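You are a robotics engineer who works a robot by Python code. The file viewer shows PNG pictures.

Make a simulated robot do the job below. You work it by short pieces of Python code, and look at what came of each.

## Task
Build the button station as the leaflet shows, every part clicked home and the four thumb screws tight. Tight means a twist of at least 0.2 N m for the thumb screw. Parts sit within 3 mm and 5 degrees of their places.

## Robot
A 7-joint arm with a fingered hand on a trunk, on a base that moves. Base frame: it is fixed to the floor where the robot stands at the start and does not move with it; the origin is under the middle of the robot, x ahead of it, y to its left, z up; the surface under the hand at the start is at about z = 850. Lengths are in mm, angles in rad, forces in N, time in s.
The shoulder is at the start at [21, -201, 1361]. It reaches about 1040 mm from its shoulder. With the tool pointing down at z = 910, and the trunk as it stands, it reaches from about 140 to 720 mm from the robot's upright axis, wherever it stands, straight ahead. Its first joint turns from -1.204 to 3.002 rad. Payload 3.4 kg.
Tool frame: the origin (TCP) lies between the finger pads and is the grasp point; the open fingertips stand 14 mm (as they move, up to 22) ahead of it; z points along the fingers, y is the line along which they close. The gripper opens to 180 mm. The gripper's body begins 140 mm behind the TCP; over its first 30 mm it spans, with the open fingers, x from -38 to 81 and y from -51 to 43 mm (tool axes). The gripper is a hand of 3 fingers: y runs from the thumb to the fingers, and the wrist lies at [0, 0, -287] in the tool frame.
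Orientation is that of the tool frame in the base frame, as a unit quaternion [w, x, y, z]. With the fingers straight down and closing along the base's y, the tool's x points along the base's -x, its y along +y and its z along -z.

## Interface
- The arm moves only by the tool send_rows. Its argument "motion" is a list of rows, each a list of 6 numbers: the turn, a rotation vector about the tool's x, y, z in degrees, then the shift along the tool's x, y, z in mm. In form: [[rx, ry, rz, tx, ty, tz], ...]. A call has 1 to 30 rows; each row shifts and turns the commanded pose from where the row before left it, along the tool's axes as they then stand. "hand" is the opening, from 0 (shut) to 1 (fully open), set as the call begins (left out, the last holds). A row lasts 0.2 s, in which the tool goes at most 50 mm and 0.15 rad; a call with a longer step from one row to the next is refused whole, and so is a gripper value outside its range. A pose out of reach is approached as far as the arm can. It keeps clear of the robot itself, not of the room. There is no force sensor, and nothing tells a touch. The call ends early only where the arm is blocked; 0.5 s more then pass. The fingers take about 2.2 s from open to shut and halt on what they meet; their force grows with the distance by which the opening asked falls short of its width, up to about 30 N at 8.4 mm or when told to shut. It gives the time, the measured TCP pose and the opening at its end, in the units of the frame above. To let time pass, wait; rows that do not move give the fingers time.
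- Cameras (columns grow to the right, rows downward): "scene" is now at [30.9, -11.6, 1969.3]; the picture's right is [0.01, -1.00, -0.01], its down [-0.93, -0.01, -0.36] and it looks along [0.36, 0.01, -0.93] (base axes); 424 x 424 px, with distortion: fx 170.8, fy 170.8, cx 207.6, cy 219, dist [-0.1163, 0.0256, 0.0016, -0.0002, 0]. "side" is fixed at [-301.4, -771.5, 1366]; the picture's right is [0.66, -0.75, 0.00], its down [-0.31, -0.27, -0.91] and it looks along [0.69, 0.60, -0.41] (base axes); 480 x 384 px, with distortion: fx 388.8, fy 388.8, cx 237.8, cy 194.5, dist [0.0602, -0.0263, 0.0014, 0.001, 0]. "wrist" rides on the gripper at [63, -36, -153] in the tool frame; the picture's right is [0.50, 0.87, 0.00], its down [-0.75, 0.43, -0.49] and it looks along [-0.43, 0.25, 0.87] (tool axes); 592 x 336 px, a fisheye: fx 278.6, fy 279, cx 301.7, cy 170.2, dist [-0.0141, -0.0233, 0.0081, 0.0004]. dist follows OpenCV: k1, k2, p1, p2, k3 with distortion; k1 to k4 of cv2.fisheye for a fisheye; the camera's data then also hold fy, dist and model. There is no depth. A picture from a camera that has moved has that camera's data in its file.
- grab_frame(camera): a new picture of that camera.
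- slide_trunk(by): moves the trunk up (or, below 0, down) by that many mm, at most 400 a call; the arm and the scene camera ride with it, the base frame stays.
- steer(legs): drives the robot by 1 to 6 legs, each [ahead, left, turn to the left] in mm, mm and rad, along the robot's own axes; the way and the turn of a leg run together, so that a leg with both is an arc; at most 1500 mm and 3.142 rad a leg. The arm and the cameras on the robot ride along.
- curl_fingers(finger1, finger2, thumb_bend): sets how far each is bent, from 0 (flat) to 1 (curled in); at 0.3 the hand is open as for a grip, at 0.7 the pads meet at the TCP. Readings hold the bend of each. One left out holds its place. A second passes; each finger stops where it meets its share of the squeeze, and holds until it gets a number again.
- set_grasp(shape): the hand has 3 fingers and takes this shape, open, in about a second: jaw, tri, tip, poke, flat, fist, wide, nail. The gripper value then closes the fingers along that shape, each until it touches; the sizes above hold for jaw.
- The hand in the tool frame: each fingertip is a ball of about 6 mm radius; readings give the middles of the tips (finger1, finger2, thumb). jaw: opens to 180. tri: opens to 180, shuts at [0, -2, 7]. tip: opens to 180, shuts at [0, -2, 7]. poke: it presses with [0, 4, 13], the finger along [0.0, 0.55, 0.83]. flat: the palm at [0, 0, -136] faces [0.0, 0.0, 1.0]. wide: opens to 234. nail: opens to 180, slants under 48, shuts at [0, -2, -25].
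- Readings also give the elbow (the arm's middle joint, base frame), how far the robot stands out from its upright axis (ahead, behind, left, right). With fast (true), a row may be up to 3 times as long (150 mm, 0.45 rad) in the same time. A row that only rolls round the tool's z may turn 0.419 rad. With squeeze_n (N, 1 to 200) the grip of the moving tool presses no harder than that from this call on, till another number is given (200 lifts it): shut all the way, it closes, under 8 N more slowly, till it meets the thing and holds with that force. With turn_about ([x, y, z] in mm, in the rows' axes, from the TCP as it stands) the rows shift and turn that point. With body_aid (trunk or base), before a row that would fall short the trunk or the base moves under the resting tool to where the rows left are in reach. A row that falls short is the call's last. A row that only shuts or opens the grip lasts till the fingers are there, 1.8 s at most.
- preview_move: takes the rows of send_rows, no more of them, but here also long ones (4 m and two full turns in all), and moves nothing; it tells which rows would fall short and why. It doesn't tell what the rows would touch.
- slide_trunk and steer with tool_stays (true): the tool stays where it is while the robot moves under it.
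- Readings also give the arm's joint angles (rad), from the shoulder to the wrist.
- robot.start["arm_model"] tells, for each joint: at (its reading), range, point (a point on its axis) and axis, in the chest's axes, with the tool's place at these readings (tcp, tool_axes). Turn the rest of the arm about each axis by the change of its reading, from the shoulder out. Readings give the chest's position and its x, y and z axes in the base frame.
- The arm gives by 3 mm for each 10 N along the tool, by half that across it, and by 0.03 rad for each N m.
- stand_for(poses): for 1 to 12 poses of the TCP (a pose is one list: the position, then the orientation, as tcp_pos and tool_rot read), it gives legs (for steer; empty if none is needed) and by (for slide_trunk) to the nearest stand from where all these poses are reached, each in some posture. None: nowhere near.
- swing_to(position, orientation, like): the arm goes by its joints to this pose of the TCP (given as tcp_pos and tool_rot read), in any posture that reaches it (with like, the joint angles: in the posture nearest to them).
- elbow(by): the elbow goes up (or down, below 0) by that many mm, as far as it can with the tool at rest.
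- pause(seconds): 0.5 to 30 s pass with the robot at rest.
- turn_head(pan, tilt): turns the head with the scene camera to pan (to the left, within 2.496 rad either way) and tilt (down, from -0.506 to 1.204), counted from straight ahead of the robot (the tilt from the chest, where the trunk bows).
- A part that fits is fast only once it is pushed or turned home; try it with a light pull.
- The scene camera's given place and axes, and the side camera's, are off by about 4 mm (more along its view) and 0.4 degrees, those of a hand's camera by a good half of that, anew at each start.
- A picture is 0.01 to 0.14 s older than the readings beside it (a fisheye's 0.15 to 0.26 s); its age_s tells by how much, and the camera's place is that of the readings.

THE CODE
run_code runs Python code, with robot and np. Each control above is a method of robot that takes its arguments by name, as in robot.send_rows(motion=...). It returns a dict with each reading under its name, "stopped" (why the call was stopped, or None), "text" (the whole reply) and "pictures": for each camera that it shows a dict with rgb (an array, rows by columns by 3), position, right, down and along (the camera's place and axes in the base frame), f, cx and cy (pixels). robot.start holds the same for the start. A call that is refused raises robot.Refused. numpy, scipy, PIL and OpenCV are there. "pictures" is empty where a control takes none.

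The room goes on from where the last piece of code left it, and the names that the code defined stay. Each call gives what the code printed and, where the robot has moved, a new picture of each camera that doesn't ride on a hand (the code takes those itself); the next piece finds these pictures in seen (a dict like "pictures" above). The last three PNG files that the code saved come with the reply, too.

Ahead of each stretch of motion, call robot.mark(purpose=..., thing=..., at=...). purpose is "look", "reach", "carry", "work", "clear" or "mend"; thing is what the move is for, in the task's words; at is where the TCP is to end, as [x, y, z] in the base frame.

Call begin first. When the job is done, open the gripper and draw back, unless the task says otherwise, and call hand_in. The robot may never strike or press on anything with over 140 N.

Request:
begin()

```text
The code runs in /workdir/runs/start0.
time_s: 0.0
tcp_pos: [334.4, -553.8, 1175.4]
tool_rot: [-0.001, -0.001, 1.0, 0.0]
gripper_width: 179.5
shape: jaw
bend: [0.3, 0.3, 0.3]
fingertips: [[83.0, 48.0, 7.0], [-83.2, 47.7, 7.1], [-1.2, -95.9, 7.1]]
joint angles: [1.124, 1.799, -0.89, 2.126, 1.777, -1.724, -1.197]
elbow: [-24.7, -583.0, 1405.8]
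trunk travel left (down, up): [-466.0, 76.0]
robot x, y, heading: [2.9, -0.3, 0.002]
stands out: [428.0, 257.0, 237.0, 663.0]
chest position: [2.4, -7.6, 1361.0]
chest axes: [[1.0, 0.0, -0.004], [0.0, 1.0, 0.0063], [0.004, -0.0063, 1.0]]
head pan, tilt: [0.014, 1.201]
at 0 s; pictures: scene, side
```

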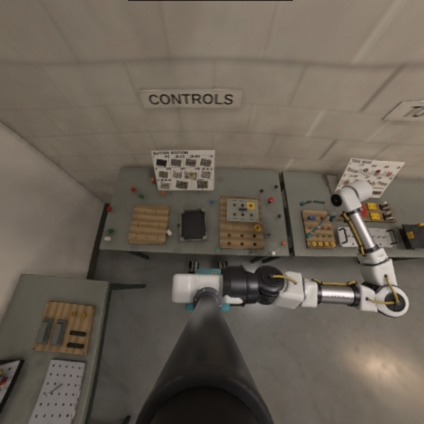

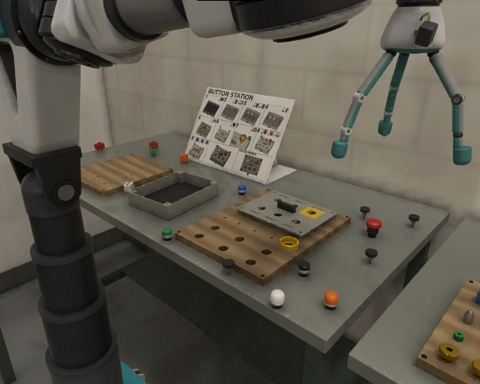

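```python
import cv2, json
from PIL import Image
for k,v in robot.start.items():
    if k=='pictures':
        for c,p in v.items():
            print(c,{a:(b if a!='rgb' else b.shape) for a,b in p.items()})
    else: print(k,v)
def sv(img,name,s=1,box=None):
    if box is not None:
        x0,y0,x1,y1=box; img=img[y0:y1,x0:x1]
    if s!=1: img=cv2.resize(img,None,fx=s,fy=s,interpolation=cv2.INTER_CUBIC)
    Image.fromarray(img).save(name)
P=robot.start['pictures']
sv(P['scene']['rgb'],'a.png',6,(90,140,300,270))
sv(P['side']['rgb'],'b.png',3,(60,70,480,340))
r=robot.grab_frame(camera='wrist')
print(r.keys())
sv(r['pictures']['wrist']['rgb'],'c.png',2)
print({a:(b if a!='rgb' else b.shape) for a,b in r['pictures']['wrist'].items()})
```

```text
stopped None
text time_s: 0.0
tcp_pos: [334.4, -553.8, 1175.4]
tool_rot: [-0.001, -0.001, 1.0, 0.0]
gripper_width: 179.5
shape: jaw
bend: [0.3, 0.3, 0.3]
fingertips: [[83.0, 48.0, 7.0], [-83.2, 47.7, 7.1], [-1.2, -95.9, 7.1]]
joint angles: [1.124, 1.799, -0.89, 2.126, 1.777, -1.724, -1.197]
elbow: [-24.7, -583.0, 1405.8]
trunk travel left (down, up): [-466.0, 76.0]
robot x, y, heading: [2.9, -0.3, 0.002]
stands out: [428.0, 257.0, 237.0, 663.0]
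chest position: [2.4, -7.6, 1361.0]
chest axes: [[1.0, 0.0, -0.004], [0.0, 1.0, 0.0063], [0.004, -0.0063, 1.0]]
head pan, tilt: [0.014, 1.201]
time_s 0.0
tcp_pos [334.4, -553.8, 1175.4]
tool_rot [-0.001, -0.001, 1.0, 0.0]
gripper_width 179.5
shape jaw
bend [0.3, 0.3, 0.3]
fingertips [[83.0, 48.0, 7.0], [-83.2, 47.7, 7.1], [-1.2, -95.9, 7.1]]
joint angles [1.124, 1.799, -0.89, 2.126, 1.777, -1.724, -1.197]
elbow [-24.7, -583.0, 1405.8]
trunk travel left (down, up) [-466.0, 76.0]
robot x, y, heading [2.9, -0.3, 0.002]
stands out [428.0, 257.0, 237.0, 663.0]
chest position [2.4, -7.6, 1361.0]
chest axes [[1.0, 0.0, -0.004], [0.0, 1.0, 0.0063], [0.004, -0.0063, 1.0]]
head pan, tilt [0.014, 1.201]
scene {'position': array([  30.9,  -11.6, 1969.3]), 'right': array([ 0.0145, -0.9999, -0.0063]), 'down': array([-0.9323, -0.0112, -0.3616]), 'along': array([ 0.3614,  0.0112, -0.9323]), 'f': 170.8, 'cx': 207.6, 'cy': 219.0, 'fy': 170.8, 'dist': array([-0.1163,  0.0256,  0.0016, -0.0002,  0.    ]), 'model': 'radial', 'age_s': 0.095, 'rgb': (424, 424, 3)}
wrist {'position': array([ 272. , -590.1, 1328.6]), 'right': array([-4.995e-01,  8.663e-01,  1.000e-04]), 'down': array([0.7551, 0.4353, 0.4903]), 'along': array([ 0.4247,  0.2449, -0.8716]), 'f': 278.6, 'cx': 301.7, 'cy': 170.2, 'fy': 279.0, 'dist': array([-0.0141, -0.0233,  0.0081,  0.0004]), 'model': 'fisheye', 'age_s': 0.25, 'rgb': (336, 592, 3)}
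side {'position': array([-301.4, -771.5, 1366. ]), 'right': array([ 0.6603, -0.751 ,  0.    ]), 'down': array([-0.3068, -0.2697, -0.9128]), 'along': array([ 0.6855,  0.6027, -0.4085]), 'f': 388.8, 'cx': 237.8, 'cy': 194.5, 'fy': 388.8, 'dist': array([ 0.0602, -0.0263,  0.0014,  0.001 ,  0.    ]), 'model': 'radial', 'age_s': 0.102, 'rgb': (384, 480, 3)}
arm_model {'at': [1.12382, 1.79943, -0.88977, 2.12511, 1.77727, -1.72421, -1.19677], 'range': [[-1.15192, 2.96706], [-0.40143, 2.56563], [-2.56563, 2.56563], [0.03491, 2.51327], [-2.86234, 2.86234], [-2.00713, 2.00713], [-3.00197, 3.00197]], 'point': [[18.7, -117.4, 1.3], [18.7, -192.3, 1.8], [-4.9, -304.7, 13.8], [-29.3, -572.5, 49.6], [85.7, -560.6, 73.8], [331.9, -534.5, 111.3], [332.1, -535.2, 56.3]], 'axis': [[0.0, -1.0, 0.0063], [-0.4314, -0.0057, -0.9022], [-0.2045, -0.9733, 0.1039], [-0.2181, 0.1488, 0.9645], [0.919, 0.3639, 0.1517], [0.3662, -0.9304, 0.0139], [0.0039, -0.0134, -0.9999]], 'slides': [False, False, False, False, False, False, False], 'tcp': [333.1, -538.3, -175.9], 'tool_axes': [[-1.0, -0.001, -0.0039], [-0.0009, 0.9999, -0.0134], [0.0039, -0.0134, -0.9999]]}
dict_keys(['stopped', 'text', 'taken', 'pictures'])
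{'position': array([ 272. , -590.1, 1328.6]), 'right': array([-4.995e-01,  8.663e-01,  1.000e-04]), 'down': array([0.7551, 0.4353, 0.4903]), 'along': array([ 0.4247,  0.2449, -0.8716]), 'f': 278.6, 'cx': 301.7, 'cy': 170.2, 'fy': 279.0, 'dist': array([-0.0141, -0.0233,  0.0081,  0.0004]), 'model': 'fisheye', 'age_s': 0.25, 'rgb': (336, 592, 3)}
at 0 s; pictures: a.png, b.png, c.png
```

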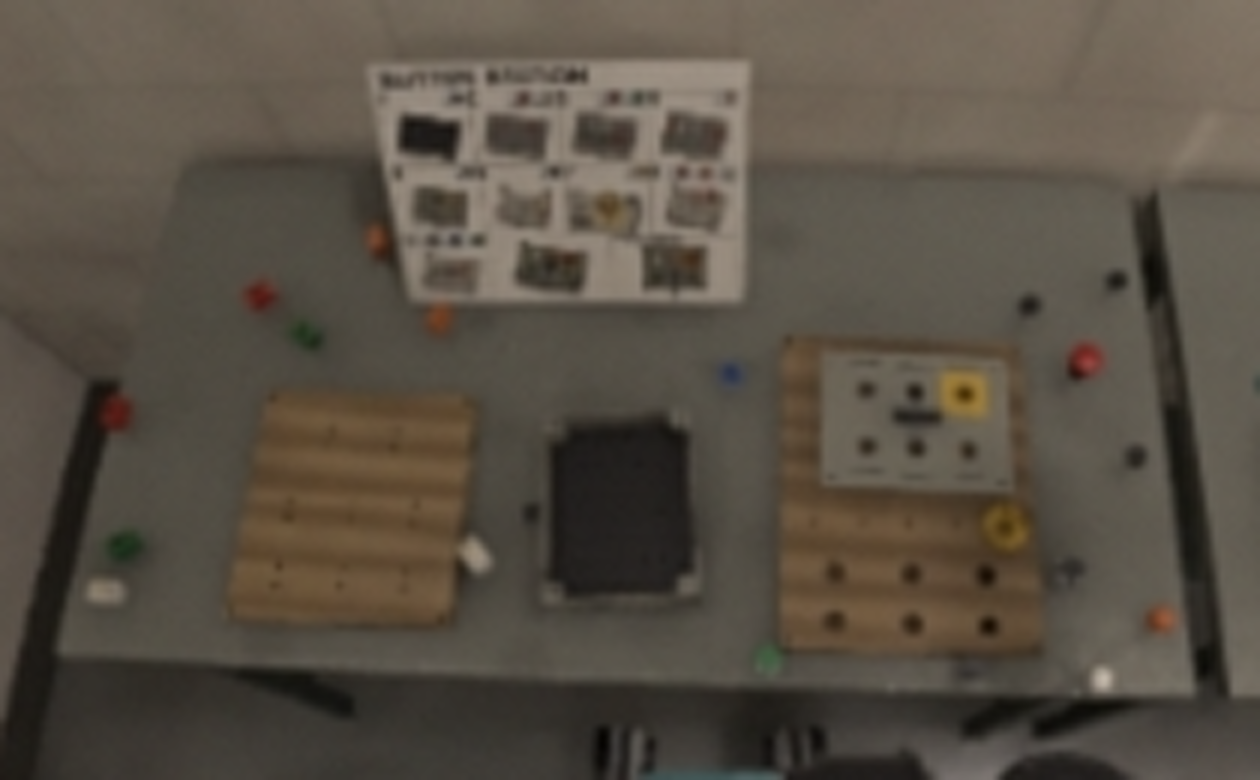

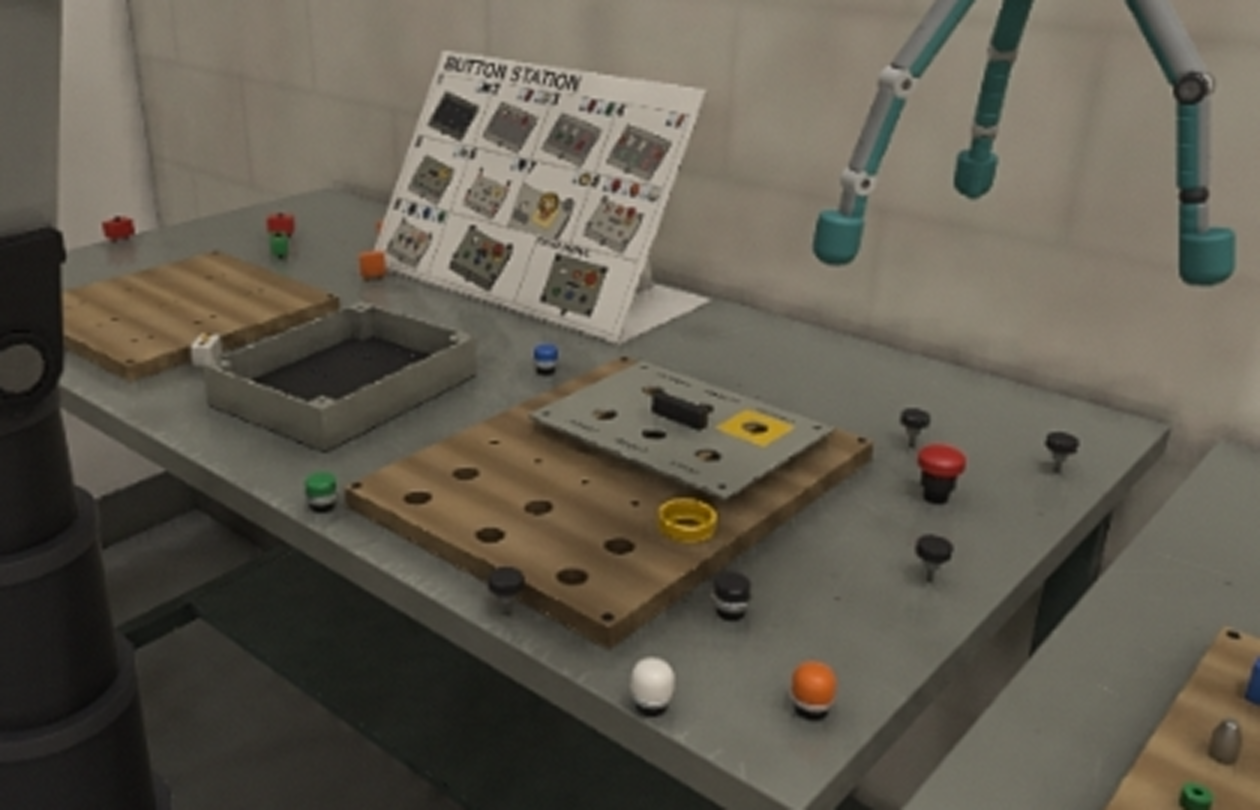

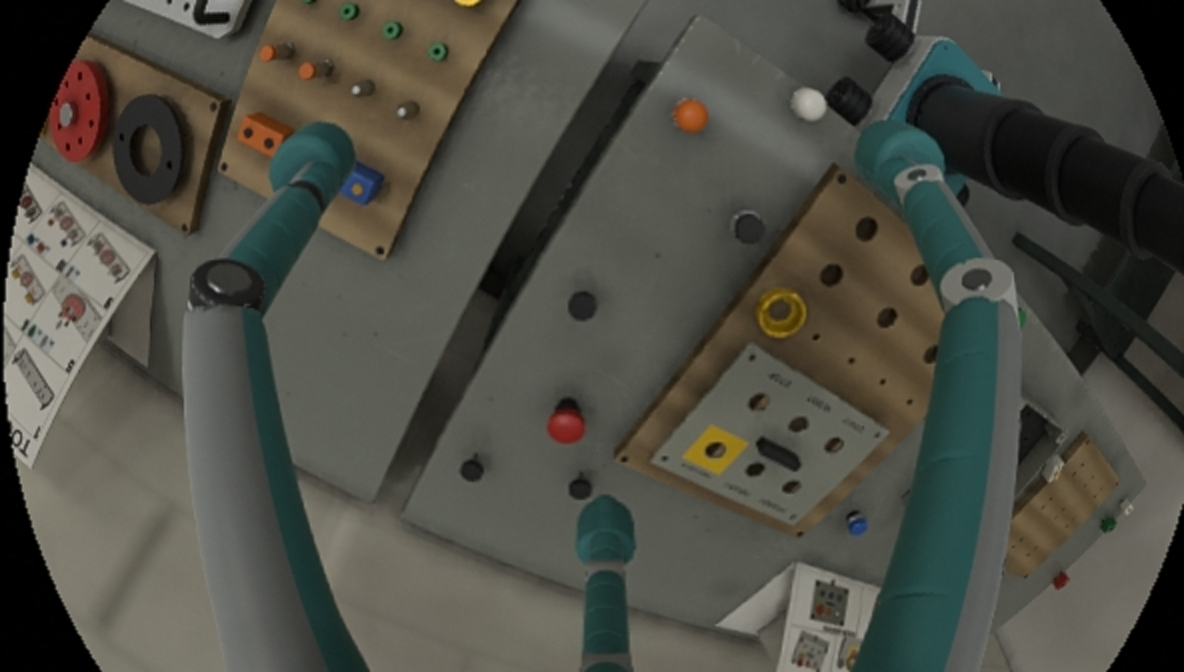

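```python
from scipy.spatial.transform import Rotation as Rot
from scipy.optimize import least_squares
np.set_printoptions(precision=2,suppress=True,linewidth=160)
def camR(p):
    R=np.array([p['right'],p['down'],p['along']],float)
    u,s,vt=np.linalg.svd(R); return u@vt
def Kof(p): return np.array([[p['f'],0,p['cx']],[0,p['fy'],p['cy']],[0,0,1.]])
def proj(p,X):
    X=np.atleast_2d(np.array(X,float)); c=(X-p['position'])@camR(p).T
    d=np.array(p['dist'],float)
    if p['model']=='fisheye':
        r=np.hypot(c[:,0],c[:,1]); th=np.arctan2(r,c[:,2])
        td=th*(1+d[0]*th**2+d[1]*th**4+d[2]*th**6+d[3]*th**8)
        s=td/np.maximum(r,1e-9)
        return np.c_[p['f']*c[:,0]*s+p['cx'],p['fy']*c[:,1]*s+p['cy']]
    x=c[:,0]/c[:,2];y=c[:,1]/c[:,2];r2=x*x+y*y
    k=1+d[0]*r2+d[1]*r2**2+d[4]*r2**3
    xd=x*k+2*d[2]*x*y+d[3]*(r2+2*x*x); yd=y*k+d[2]*(r2+2*y*y)+2*d[3]*x*y
    return np.c_[p['f']*xd+p['cx'],p['fy']*yd+p['cy']]
def ray(p,uv):
    uv=np.atleast_2d(np.array(uv,float)); d=np.array(p['dist'],float)
    xd=(uv[:,0]-p['cx'])/p['f']; yd=(uv[:,1]-p['cy'])/p['fy']
    if p['model']=='fisheye':
        td=np.hypot(xd,yd); th=td.copy()
        for i in range(30): th=td/(1+d[0]*th**2+d[1]*th**4+d[2]*th**6+d[3]*th**8)
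        s=np.sin(th)/np.maximum(td,1e-9); c=np.c_[xd*s,yd*s,np.cos(th)]
    else:
        x,y=xd.copy(),yd.copy()
        for i in range(50):
            r2=x*x+y*y;k=1+d[0]*r2+d[1]*r2**2+d[4]*r2**3
            x=(xd-(2*d[2]*x*y+d[3]*(r2+2*x*x)))/k; y=(yd-(d[2]*(r2+2*y*y)+2*d[3]*x*y))/k
        c=np.c_[x,y,np.ones_like(x)]; c/=np.linalg.norm(c,axis=1)[:,None]
    return c@camR(p)
def onz(p,uv,z):
    d=ray(p,uv); t=(z-p['position'][2])/d[:,2]; o=p['position']+d*t[:,None]
    return o[0] if len(o)==1 else o
def tri(obs):
    A=np.zeros((3,3));b=np.zeros(3)
    for p,uv in obs:
        d=ray(p,uv)[0];M=np.eye(3)-np.outer(d,d);A+=M;b+=M@p['position']
    X=np.linalg.solve(A,b)
    return X,[np.round(proj(p,X)[0]-uv,1) for p,uv in obs]
def ortho(p,x0,x1,y0,y1,z,s=2,grid=None):
    # picture: up = +x, left = +y
    xs=x1-(np.arange(int((x1-x0)*s))+.5)/s; ys=y1-(np.arange(int((y1-y0)*s))+.5)/s
    Y,X=np.meshgrid(ys,xs); uv=proj(p,np.c_[X.ravel(),Y.ravel(),np.full(X.size,z)]).astype(np.float32)
    im=cv2.remap(p['rgb'],uv[:,0].reshape(X.shape),uv[:,1].reshape(X.shape),cv2.INTER_CUBIC)
    if grid:
        im=im.copy()
        for x in np.arange(np.ceil(x0/grid)*grid,x1,grid):
            r=int((x1-x)*s); cv2.line(im,(0,r),(12,r),(255,255,0),1); cv2.putText(im,'%d'%x,(14,r+4),0,.4,(255,255,0),1)
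            for y in np.arange(np.ceil(y0/grid)*grid,y1,grid):
                c=int((y1-y)*s); cv2.drawMarker(im,(c,r),(0,255,255),cv2.MARKER_CROSS,5,1)
        for y in np.arange(np.ceil(y0/grid)*grid,y1,grid):
            c=int((y1-y)*s); cv2.line(im,(c,0),(c,12),(255,255,0),1); cv2.putText(im,'%d'%y,(c-12,24),0,.4,(255,255,0),1)
    return im
S0=P['scene'];D0=P['side'];W0=P['wrist']
sc=lambda u,v:(90+(u+.5)/6-.5,140+(v+.5)/6-.5)
sd=lambda u,v:(60+(u+.5)/3-.5,70+(v+.5)/3-.5)
wr=lambda u,v:((u+.5)/2-.5,(v+.5)/2-.5)
for n,o in dict(
 leafTL=[(S0,sc(366,65)),(D0,sd(443,51))],leafTR=[(S0,sc(752,61)),(D0,sd(706,90))],leafBR=[(S0,sc(745,302)),(D0,sd(619,341))],
 white=[(S0,sc(1101,679)),(D0,sd(652,680)),(W0,wr(808,104))],orange=[(S0,sc(1161,619)),(D0,sd(813,683)),(W0,wr(690,115))],
 estop=[(S0,sc(1086,358)),(D0,sd(942,459)),(W0,wr(566,427))],blue=[(S0,sc(731,374)),(D0,sd(546,352)),(W0,wr(857,524))],
 yhole=[(S0,sc(965,394)),(D0,sd(755,428)),(W0,wr(716,450))],bcorner=[(D0,sd(862,440)),(W0,wr(626,459))],bcorner2=[(D0,sd(607,617)),(W0,wr(842,178))],
 tcorner=[(D0,sd(1170,425)),(W0,wr(404,517))],green=[(S0,sc(768,660)),(D0,sd(321,485))],red1=[(S0,sc(116,412)),(D0,sd(119,228))],red2=[(S0,sc(260,296)),(D0,sd(281,224))],
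 sel=[(D0,sd(732,585)),(W0,wr(748,228))],screw=[(D0,sd(934,546)),(W0,wr(582,306))],boxc=[(S0,sc(688,585)),(D0,sd(320,403))]).items():
    print(n,*tri(o))
sv(ortho(S0,200,900,-550,750,855,1.1,50),'a.png')
sv(ortho(D0,200,900,-550,750,855,1.1,50),'b.png')
```

```text
leafTL [ 832.85  382.65 1122.49] [array([-0.5,  0.7]), array([ 1.3, -0.6])]
leafTR [ 833.9   -37.78 1122.59] [array([-0.6,  0.7]), array([ 1.6, -1. ])]
leafBR [688.64 -36.98 860.98] [array([-0.5,  0.7]), array([ 1.7, -0.8])]
white [ 216.93 -425.48  873.47] [array([-0.2,  1.4]), array([ 2.9, -1. ]), array([-0.2,  2.7])]
orange [ 283.74 -503.48  872.17] [array([-0. ,  1.3]), array([ 2.1, -0.7]), array([-0.5,  3.7])]
estop [ 600.25 -447.9   887.79] [array([-0.4,  1.1]), array([1.1, 0.1]), array([-1.2,  3.2])]
blue [576.73 -21.7  874.19] [array([-0.3,  1.3]), array([1.3, 0.5]), array([-0.5,  2.9])]
yhole [ 549.14 -295.83  887.23] [array([-0.4,  1.2]), array([ 1.3, -0.3]), array([-1.2,  2.5])]
bcorner [ 606.12 -369.65  877.12] [array([0.1, 0. ]), array([0.1, 0. ])]
bcorner2 [ 246.76 -359.83  871.44] [array([0.8, 0.5]), array([1. , 0.4])]
tcorner [ 862.36 -554.87  858.05] [array([-1. ,  0.1]), array([-0.9,  0. ])]
green [238.83 -62.51 873.93] [array([-0.5,  0.9]), array([ 2.6, -0.8])]
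red1 [525.07 733.26 874.52] [array([-0.6,  0.9]), array([ 1.9, -0.4])]
red2 [686.99 575.91 876.26] [array([-0.5,  0.8]), array([ 1.6, -0.5])]
sel [ 332.49 -408.52  876.54] [array([1. , 0.5]), array([1.3, 0.5])]
screw [ 466.68 -498.81  885.44] [array([0.5, 0.1]), array([0.7, 0.1])]
boxc [313.21  25.26 897.71] [array([-0.7,  1.1]), array([ 2.9, -0.9])]
at 0 s; pictures: a.png, b.png
```

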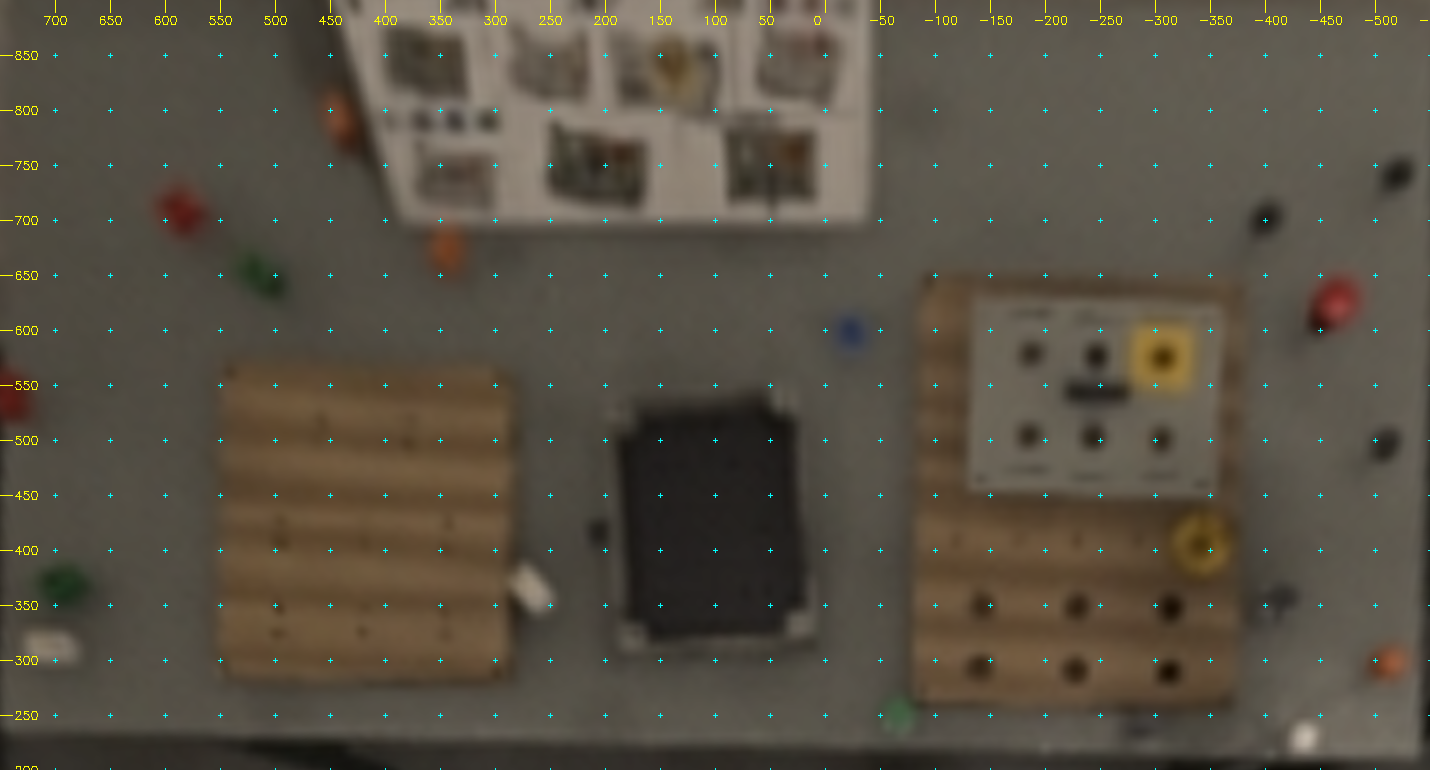

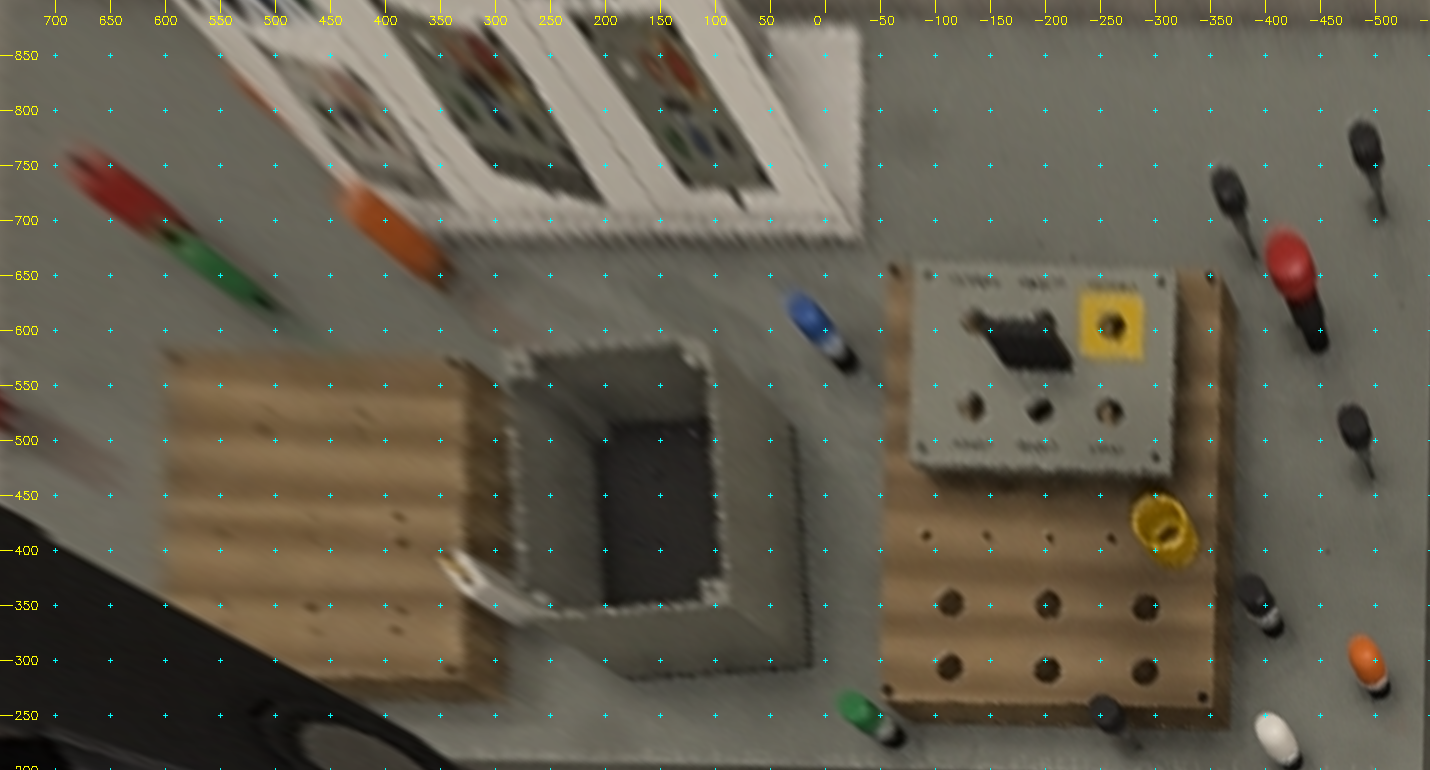

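```python
AM=robot.start['arm_model']
def q2R(q): return Rot.from_quat([q[1],q[2],q[3],q[0]]).as_matrix()
def R2q(R):
    q=Rot.from_matrix(R).as_quat(); return [float(q[3]),float(q[0]),float(q[1]),float(q[2])]
def rv(v): return Rot.from_rotvec(v).as_matrix()
def Rz(d): return rv([0,0,np.radians(d)])
def Ry(d): return rv([0,np.radians(d),0])
def Rx(d): return rv([np.radians(d),0,0])
RD=np.diag([-1.,1,-1])
def down(yaw): return Rz(yaw)@RD
class St: pass
G=St(); G.r=robot.start; G.p=np.array(robot.start['tcp_pos'],float); G.R=q2R(robot.start['tool_rot']); G.log=[]
def fk(q,r=None):
    r=r or G.r
    R=np.eye(3);t=np.zeros(3);pts=[]
    for i in range(7):
        a=np.array(AM['axis'][i]);a=a/np.linalg.norm(a);p=np.array(AM['point'][i])
        pts.append(R@p+t)
        Ri=rv(a*(q[i]-AM['at'][i])); t=t+R@(p-Ri@p); R=R@Ri
    C=np.array(r['chest axes']).T;c=np.array(r['chest position'])
    return C@(R@np.array(AM['tcp'])+t)+c, C@R@np.array(AM['tool_axes']).T, np.array(pts)@C.T+c
print(fk(robot.start['joint angles']))
def mkrows(wps,p=None,R=None,v=45,w=0.14):
    """wps: list of (pos,R[,step mm[,step rad]])"""
    p=(G.p if p is None else p).copy();R=(G.R if R is None else R).copy();rows=[]
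    for wp in wps:
        p1=np.array(wp[0],float);R1=wp[1]; vv=wp[2] if len(wp)>2 else v; ww=wp[3] if len(wp)>3 else w
        dr=Rot.from_matrix(R.T@R1).as_rotvec()
        n=max(1,int(np.ceil(max(np.linalg.norm(p1-p)/vv,np.linalg.norm(dr)/ww)-1e-6)))
        dp=(p1-p)/n
        for i in range(n):
            rows.append([float(a) for a in list(np.degrees(dr/n))+list(R.T@dp)])
            R=R@rv(dr/n);p=p+dp
    return rows,p,R
CAMP=np.array([63.,-36,-153])
Rt0=q2R(robot.start['tool_rot']);CAMR=(camR(W0)@Rt0); CAMP=Rt0.T@(W0['position']-np.array(robot.start['tcp_pos']))
print(CAMR,CAMP)
def pose_for_cam(c,along,dn):
    along=np.array(along,float);along/=np.linalg.norm(along);dn=np.array(dn,float);dn-=along*(dn@along);dn/=np.linalg.norm(dn)
    Rc=np.array([np.cross(dn,along),dn,along]); R=Rc.T@CAMR
    return np.array(c)-R@CAMP,R
LB=np.array([689,-37,859.]);LU=np.array([144,0,262.]);LU/=np.linalg.norm(LU);LN=np.array([-LU[2],0,LU[0]])
def leafpt(y,h,d): return np.array([LB[0],y,LB[2]])+LU*h+LN*d
pA,RA=pose_for_cam(leafpt(70,215,300),-LN,LU)
pB,RB=pose_for_cam(leafpt(280,215,300),-LN,LU)
print(pA,RA,pB)
for t in [[83,48,7],[-83,48,7],[0,-96,7]]:
    x=pA+RA@t;print(x,(x-LB)@LN)
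rows,_,_=mkrows([(pA,RA),(pB,RB)]);print(len(rows))
print(robot.preview_move(motion=rows)['text'])
print(onz(S0,[(108,282),(22,275),(95,400)],855))
```

```text
(array([ 334.94, -544.42, 1180.25]), array([[-1.  , -0.  ,  0.  ],
       [-0.  ,  1.  , -0.01],
       [-0.  , -0.01, -1.  ]]), array([[  21.11, -125.01, 1361.49],
       [  21.11, -199.91, 1361.51],
       [  -2.4 , -312.4 , 1372.87],
       [ -26.56, -580.44, 1407.02],
       [  88.53, -568.55, 1430.82],
       [ 334.85, -542.39, 1467.48],
       [ 334.83, -542.75, 1412.47]]))
[[ 0.5   0.87  0.  ]
 [-0.75  0.43 -0.49]
 [-0.43  0.24  0.87]] [  62.78  -36.17 -153.07]
[ 671.81   70.27 1099.87] [[-0.74  0.42  0.53]
 [ 0.5   0.87  0.  ]
 [-0.46  0.26 -0.85]] [ 671.81  280.27 1099.87]
[ 634.55  153.22 1068.68] 148.70653443685538
[ 757.03   70.59 1144.37] 77.83679896921886
[ 634.9   -12.99 1068.71] 148.41984779577962
21
every row is in reach
fingertips at the last pose, as now bent (base frame): [[635.0, 364.0, 1069.0], [757.0, 282.0, 1145.0], [636.0, 198.0, 1069.0]]
[[  20.74  637.18  855.  ]
 [  29.45 1296.88  855.  ]
 [-603.46  602.13  855.  ]]
at 0 s; pictures: scene, side
```

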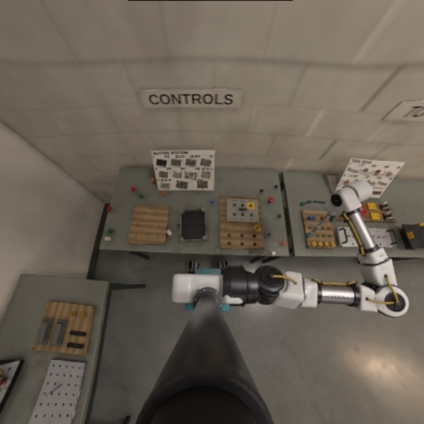

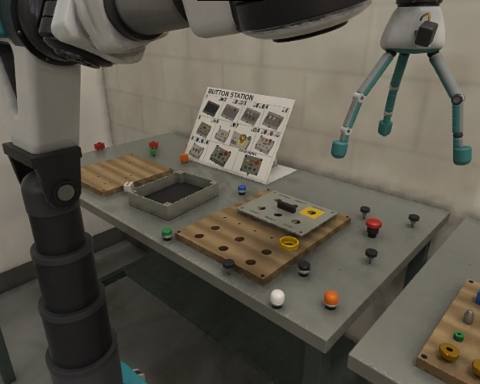

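```python
PICS={}
def upd(r):
    G.r=r; G.log.append(r)
    G.mp=np.array(r['tcp_pos'],float);G.mR=q2R(r['tool_rot'])
def brief(r=None):
    r=r or G.r
    e=Rot.from_matrix(G.mR@G.R.T).as_rotvec()
    print('t',r['time_s'],'stop',r['stopped'],'tcp',G.mp,'err',G.mp-G.p,'rot err deg',np.degrees(e),'w',r['gripper_width'],'q',np.array(r['joint angles']))
def go(wps,v=45,w=0.14,quiet=False,**kw):
    rows,p,R=mkrows(wps,v=v,w=w)
    assert len(rows)<=30,len(rows)
    r=robot.send_rows(motion=rows,**kw); G.p,G.R=p,R; upd(r)
    if r['stopped']: print('STOPPED',r['text'])
    if not quiet: brief()
    return r
def snap(name=None,cam='wrist'):
    p=robot.grab_frame(camera=cam)['pictures'][cam]
    p=dict(p);p['tcp']=G.mp.copy();p['R']=G.mR.copy();p['tips']=np.array(G.r['fingertips'])
    if name: PICS[name]=p
    return p
def interp(p0,R0,p1,R1,s): return p0+(p1-p0)*s, R0@rv(Rot.from_matrix(R0.T@R1).as_rotvec()*s)
pA,RA=pose_for_cam(leafpt(70,215,285),-LN,LU)
pB,RB=pose_for_cam(leafpt(275,215,285),-LN,LU)
robot.mark(purpose='look',thing='leaflet',at=pA.tolist())
go([interp(G.p,G.R,pA,RA,0.35)])
w=snap('way1');sv(w['rgb'],'a.png',2)
go([(pA,RA)])
robot.pause(seconds=0.5) if False else None
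w=snap('leafA');sv(w['rgb'][::-1,::-1].copy(),'b.png',2.5)
print(G.r['text'])
```

```text
t 2.6 stop None tcp [ 457.6 -336.7 1146.4] err [ 0.51 -1.32 -0.04] rot err deg [-0.28 -0.12 -0.05] w 179.5 q [ 1.14  1.34 -0.89  2.35  1.53 -1.69 -0.43]
t 5.4 stop None tcp [ 686.4   71.4 1096.2] err [1.44 1.13 3.55] rot err deg [-0.2  -0.16  0.15] w 179.5 q [ 1.24  0.2  -1.31  1.68  0.7  -1.66  0.26]
time_s: 5.4
tcp_pos: [686.4, 71.4, 1096.2]
tool_rot: [0.266, 0.246, 0.93, 0.07]
gripper_width: 179.5
shape: jaw
bend: [0.3, 0.3, 0.3]
fingertips: [[83.0, 48.0, 7.0], [-83.2, 47.7, 7.1], [-1.2, -95.9, 7.1]]
joint angles: [1.241, 0.202, -1.312, 1.676, 0.705, -1.662, 0.258]
elbow: [387.0, -248.7, 1239.6]
joints allow a turn about the tool's z of: [3.491, -3.665]
trunk travel left (down, up): [-466.0, 76.0]
robot x, y, heading: [2.9, -0.3, 0.002]
stands out: [781.0, 256.0, 237.0, 316.0]
chest position: [4.8, -1.8, 1360.1]
chest axes: [[1.0, 0.0, -0.0062], [0.0, 1.0, 0.0016], [0.0062, -0.0016, 1.0]]
head pan, tilt: [0.014, 1.201]
at 5 s; pictures: scene, side, a.png, b.png
```

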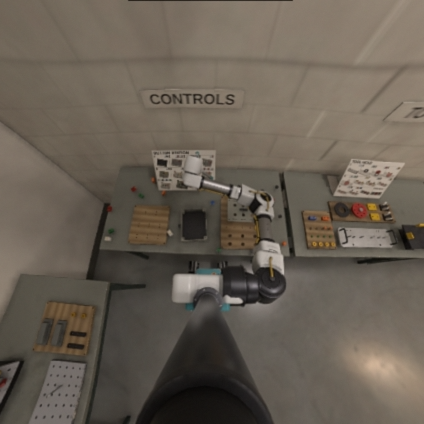

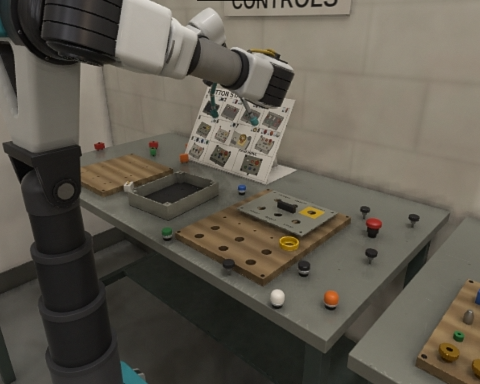

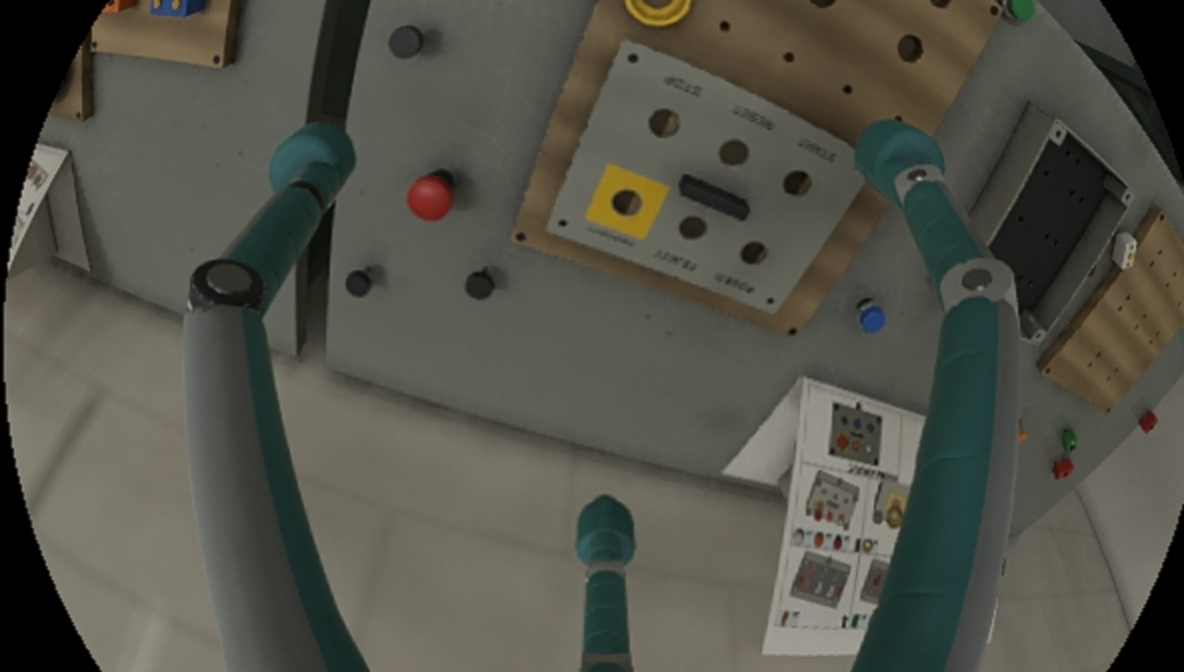

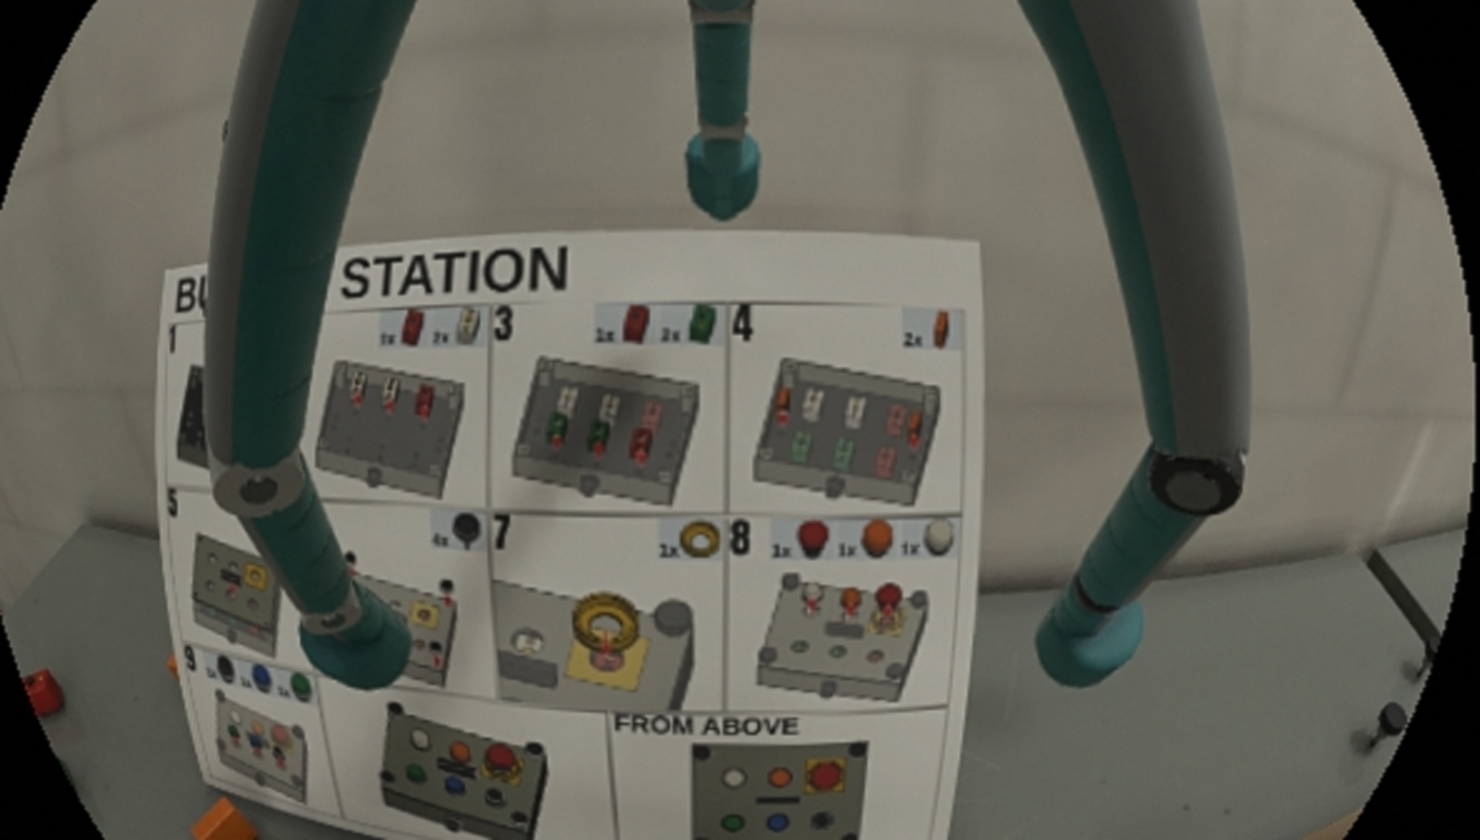

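```python
def leafimg(p,y0=-50,y1=395,h0=-5,h1=305,s=3.4):
    ys=y1-(np.arange(int((y1-y0)*s))+.5)/s; hs=h1-(np.arange(int((h1-h0)*s))+.5)/s
    Y,H=np.meshgrid(ys,hs); X=np.array([LB[0],0,LB[2]])+H.reshape(-1,1)*LU+Y.reshape(-1,1)*np.array([0,1,0])
    uv=proj(p,X).astype(np.float32)
    return cv2.remap(p['rgb'],uv[:,0].reshape(Y.shape),uv[:,1].reshape(Y.shape),cv2.INTER_LANCZOS4)
def stack(n=6,name=None):
    ps=[snap() for i in range(n)]
    p=ps[-1]; p['rgb']=np.mean([q['rgb'].astype(float) for q in ps],0).round().astype(np.uint8)
    if name: PICS[name]=p
    return p
def bright(im,g=1.5): return np.clip(im.astype(float)*g,0,255).astype(np.uint8)
w=stack(6,'leafA')
sv(bright(leafimg(w,-45,280,160,275,4.8),1.6),'a.png')
sv(bright(leafimg(w,-45,280,0,175,4.8),1.6),'b.png')
print(robot.pause.__doc__)
```

```text
None
at 5 s; pictures: a.png, b.png
```

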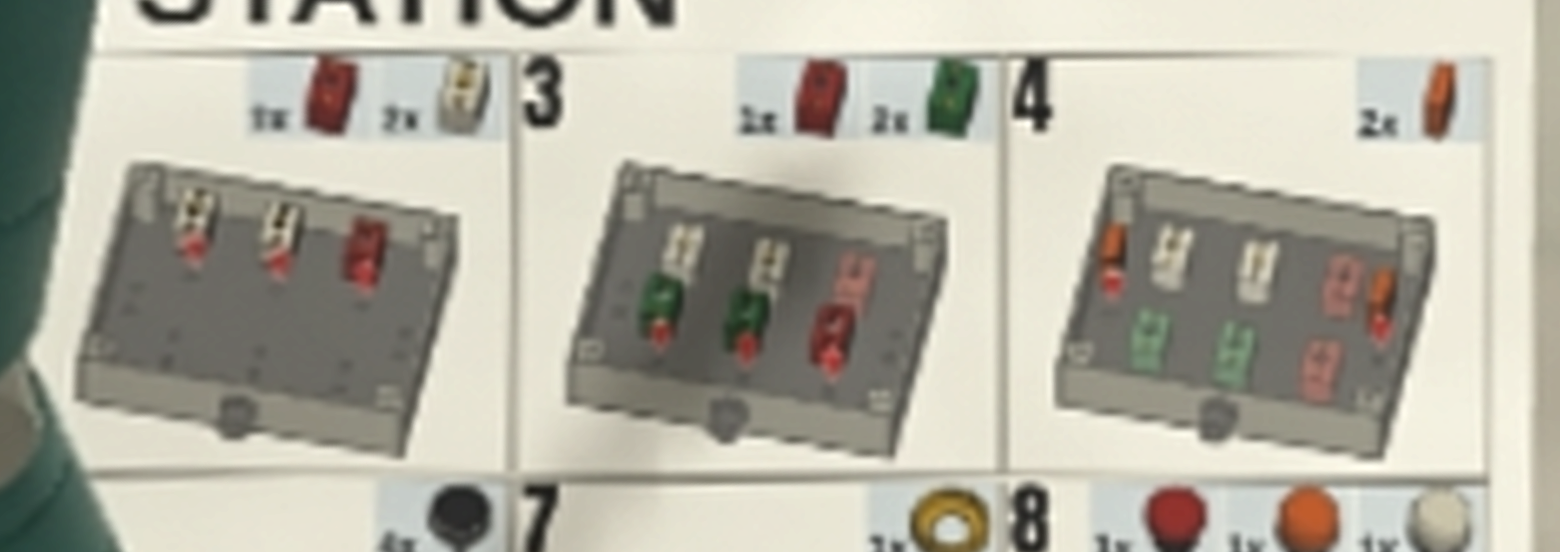

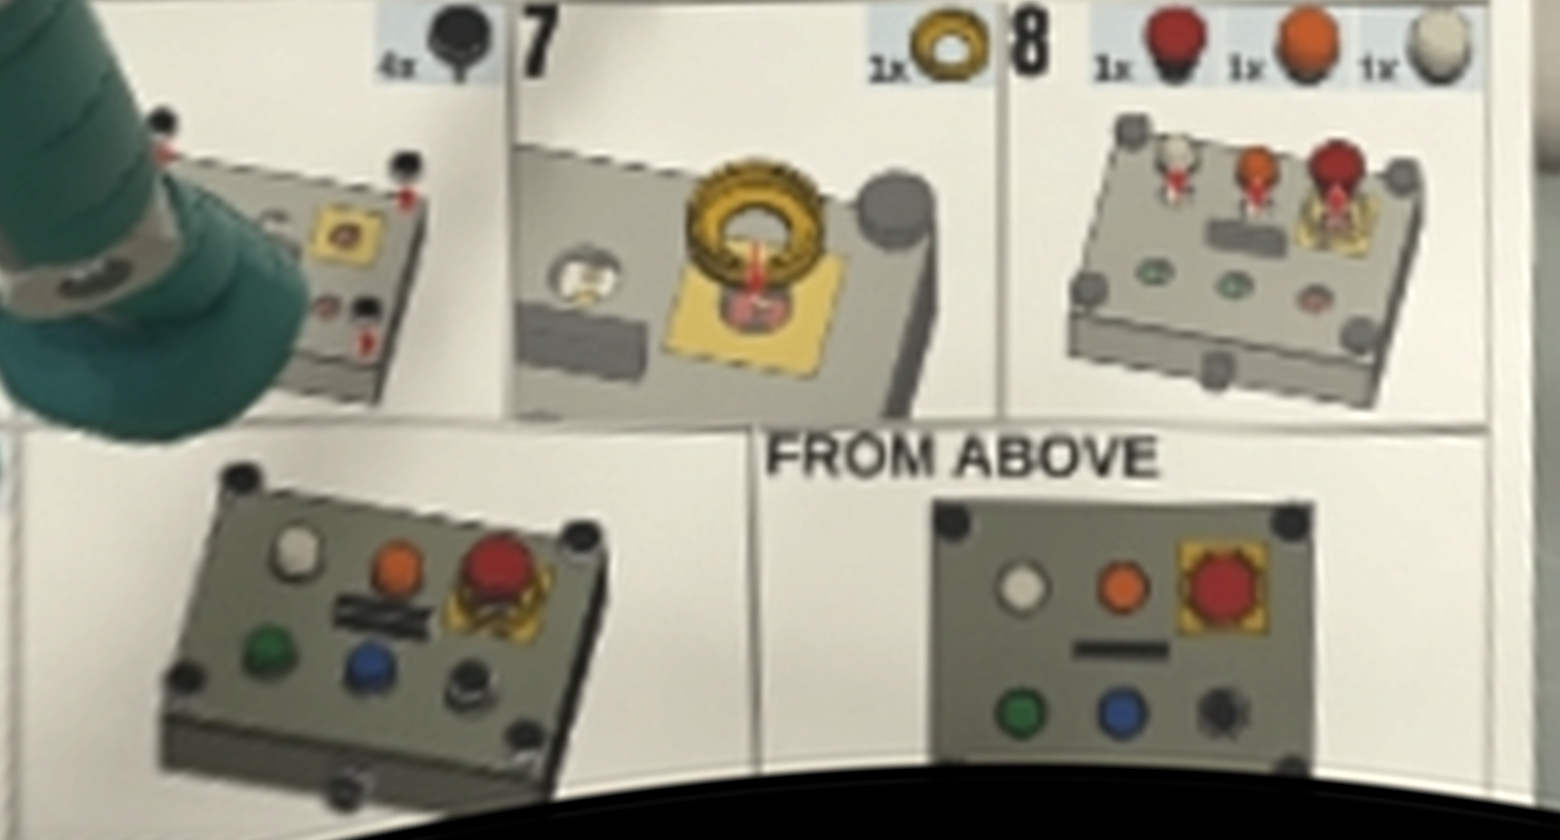

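```python
pB,RB=pose_for_cam(leafpt(295,165,270),-LN,LU)
for t in [[83,48,7],[-83,48,7],[0,-96,7]]:
    x=pB+RB@t;print(x,(x-LB)@LN)
robot.mark(purpose='look',thing='leaflet',at=pB.tolist())
go([(pB,RB)])
w=stack(6,'leafB')
sv(w['rgb'][::-1,::-1].copy(),'a.png',2.5)
sv(bright(leafimg(w,150,395,130,280,6),1.6),'b.png')
sv(bright(leafimg(w,150,395,0,170,6),1.6),'c.png')
```

```text
[ 636.76  378.22 1010.41] 118.7065344368555
[ 759.23  295.59 1086.1 ] 47.83679896921893
[ 637.11  212.01 1010.44] 118.41984779577969
t 7.9 stop None tcp [ 675.9  297.6 1042.9] err [1.88 2.33 1.3 ] rot err deg [-0.11 -0.33  0.14] w 179.5 q [ 1.27 -0.38 -1.47  0.97  0.67 -1.46  0.3 ]
at 8 s; pictures: scene, side, a.png, b.png, c.png
```

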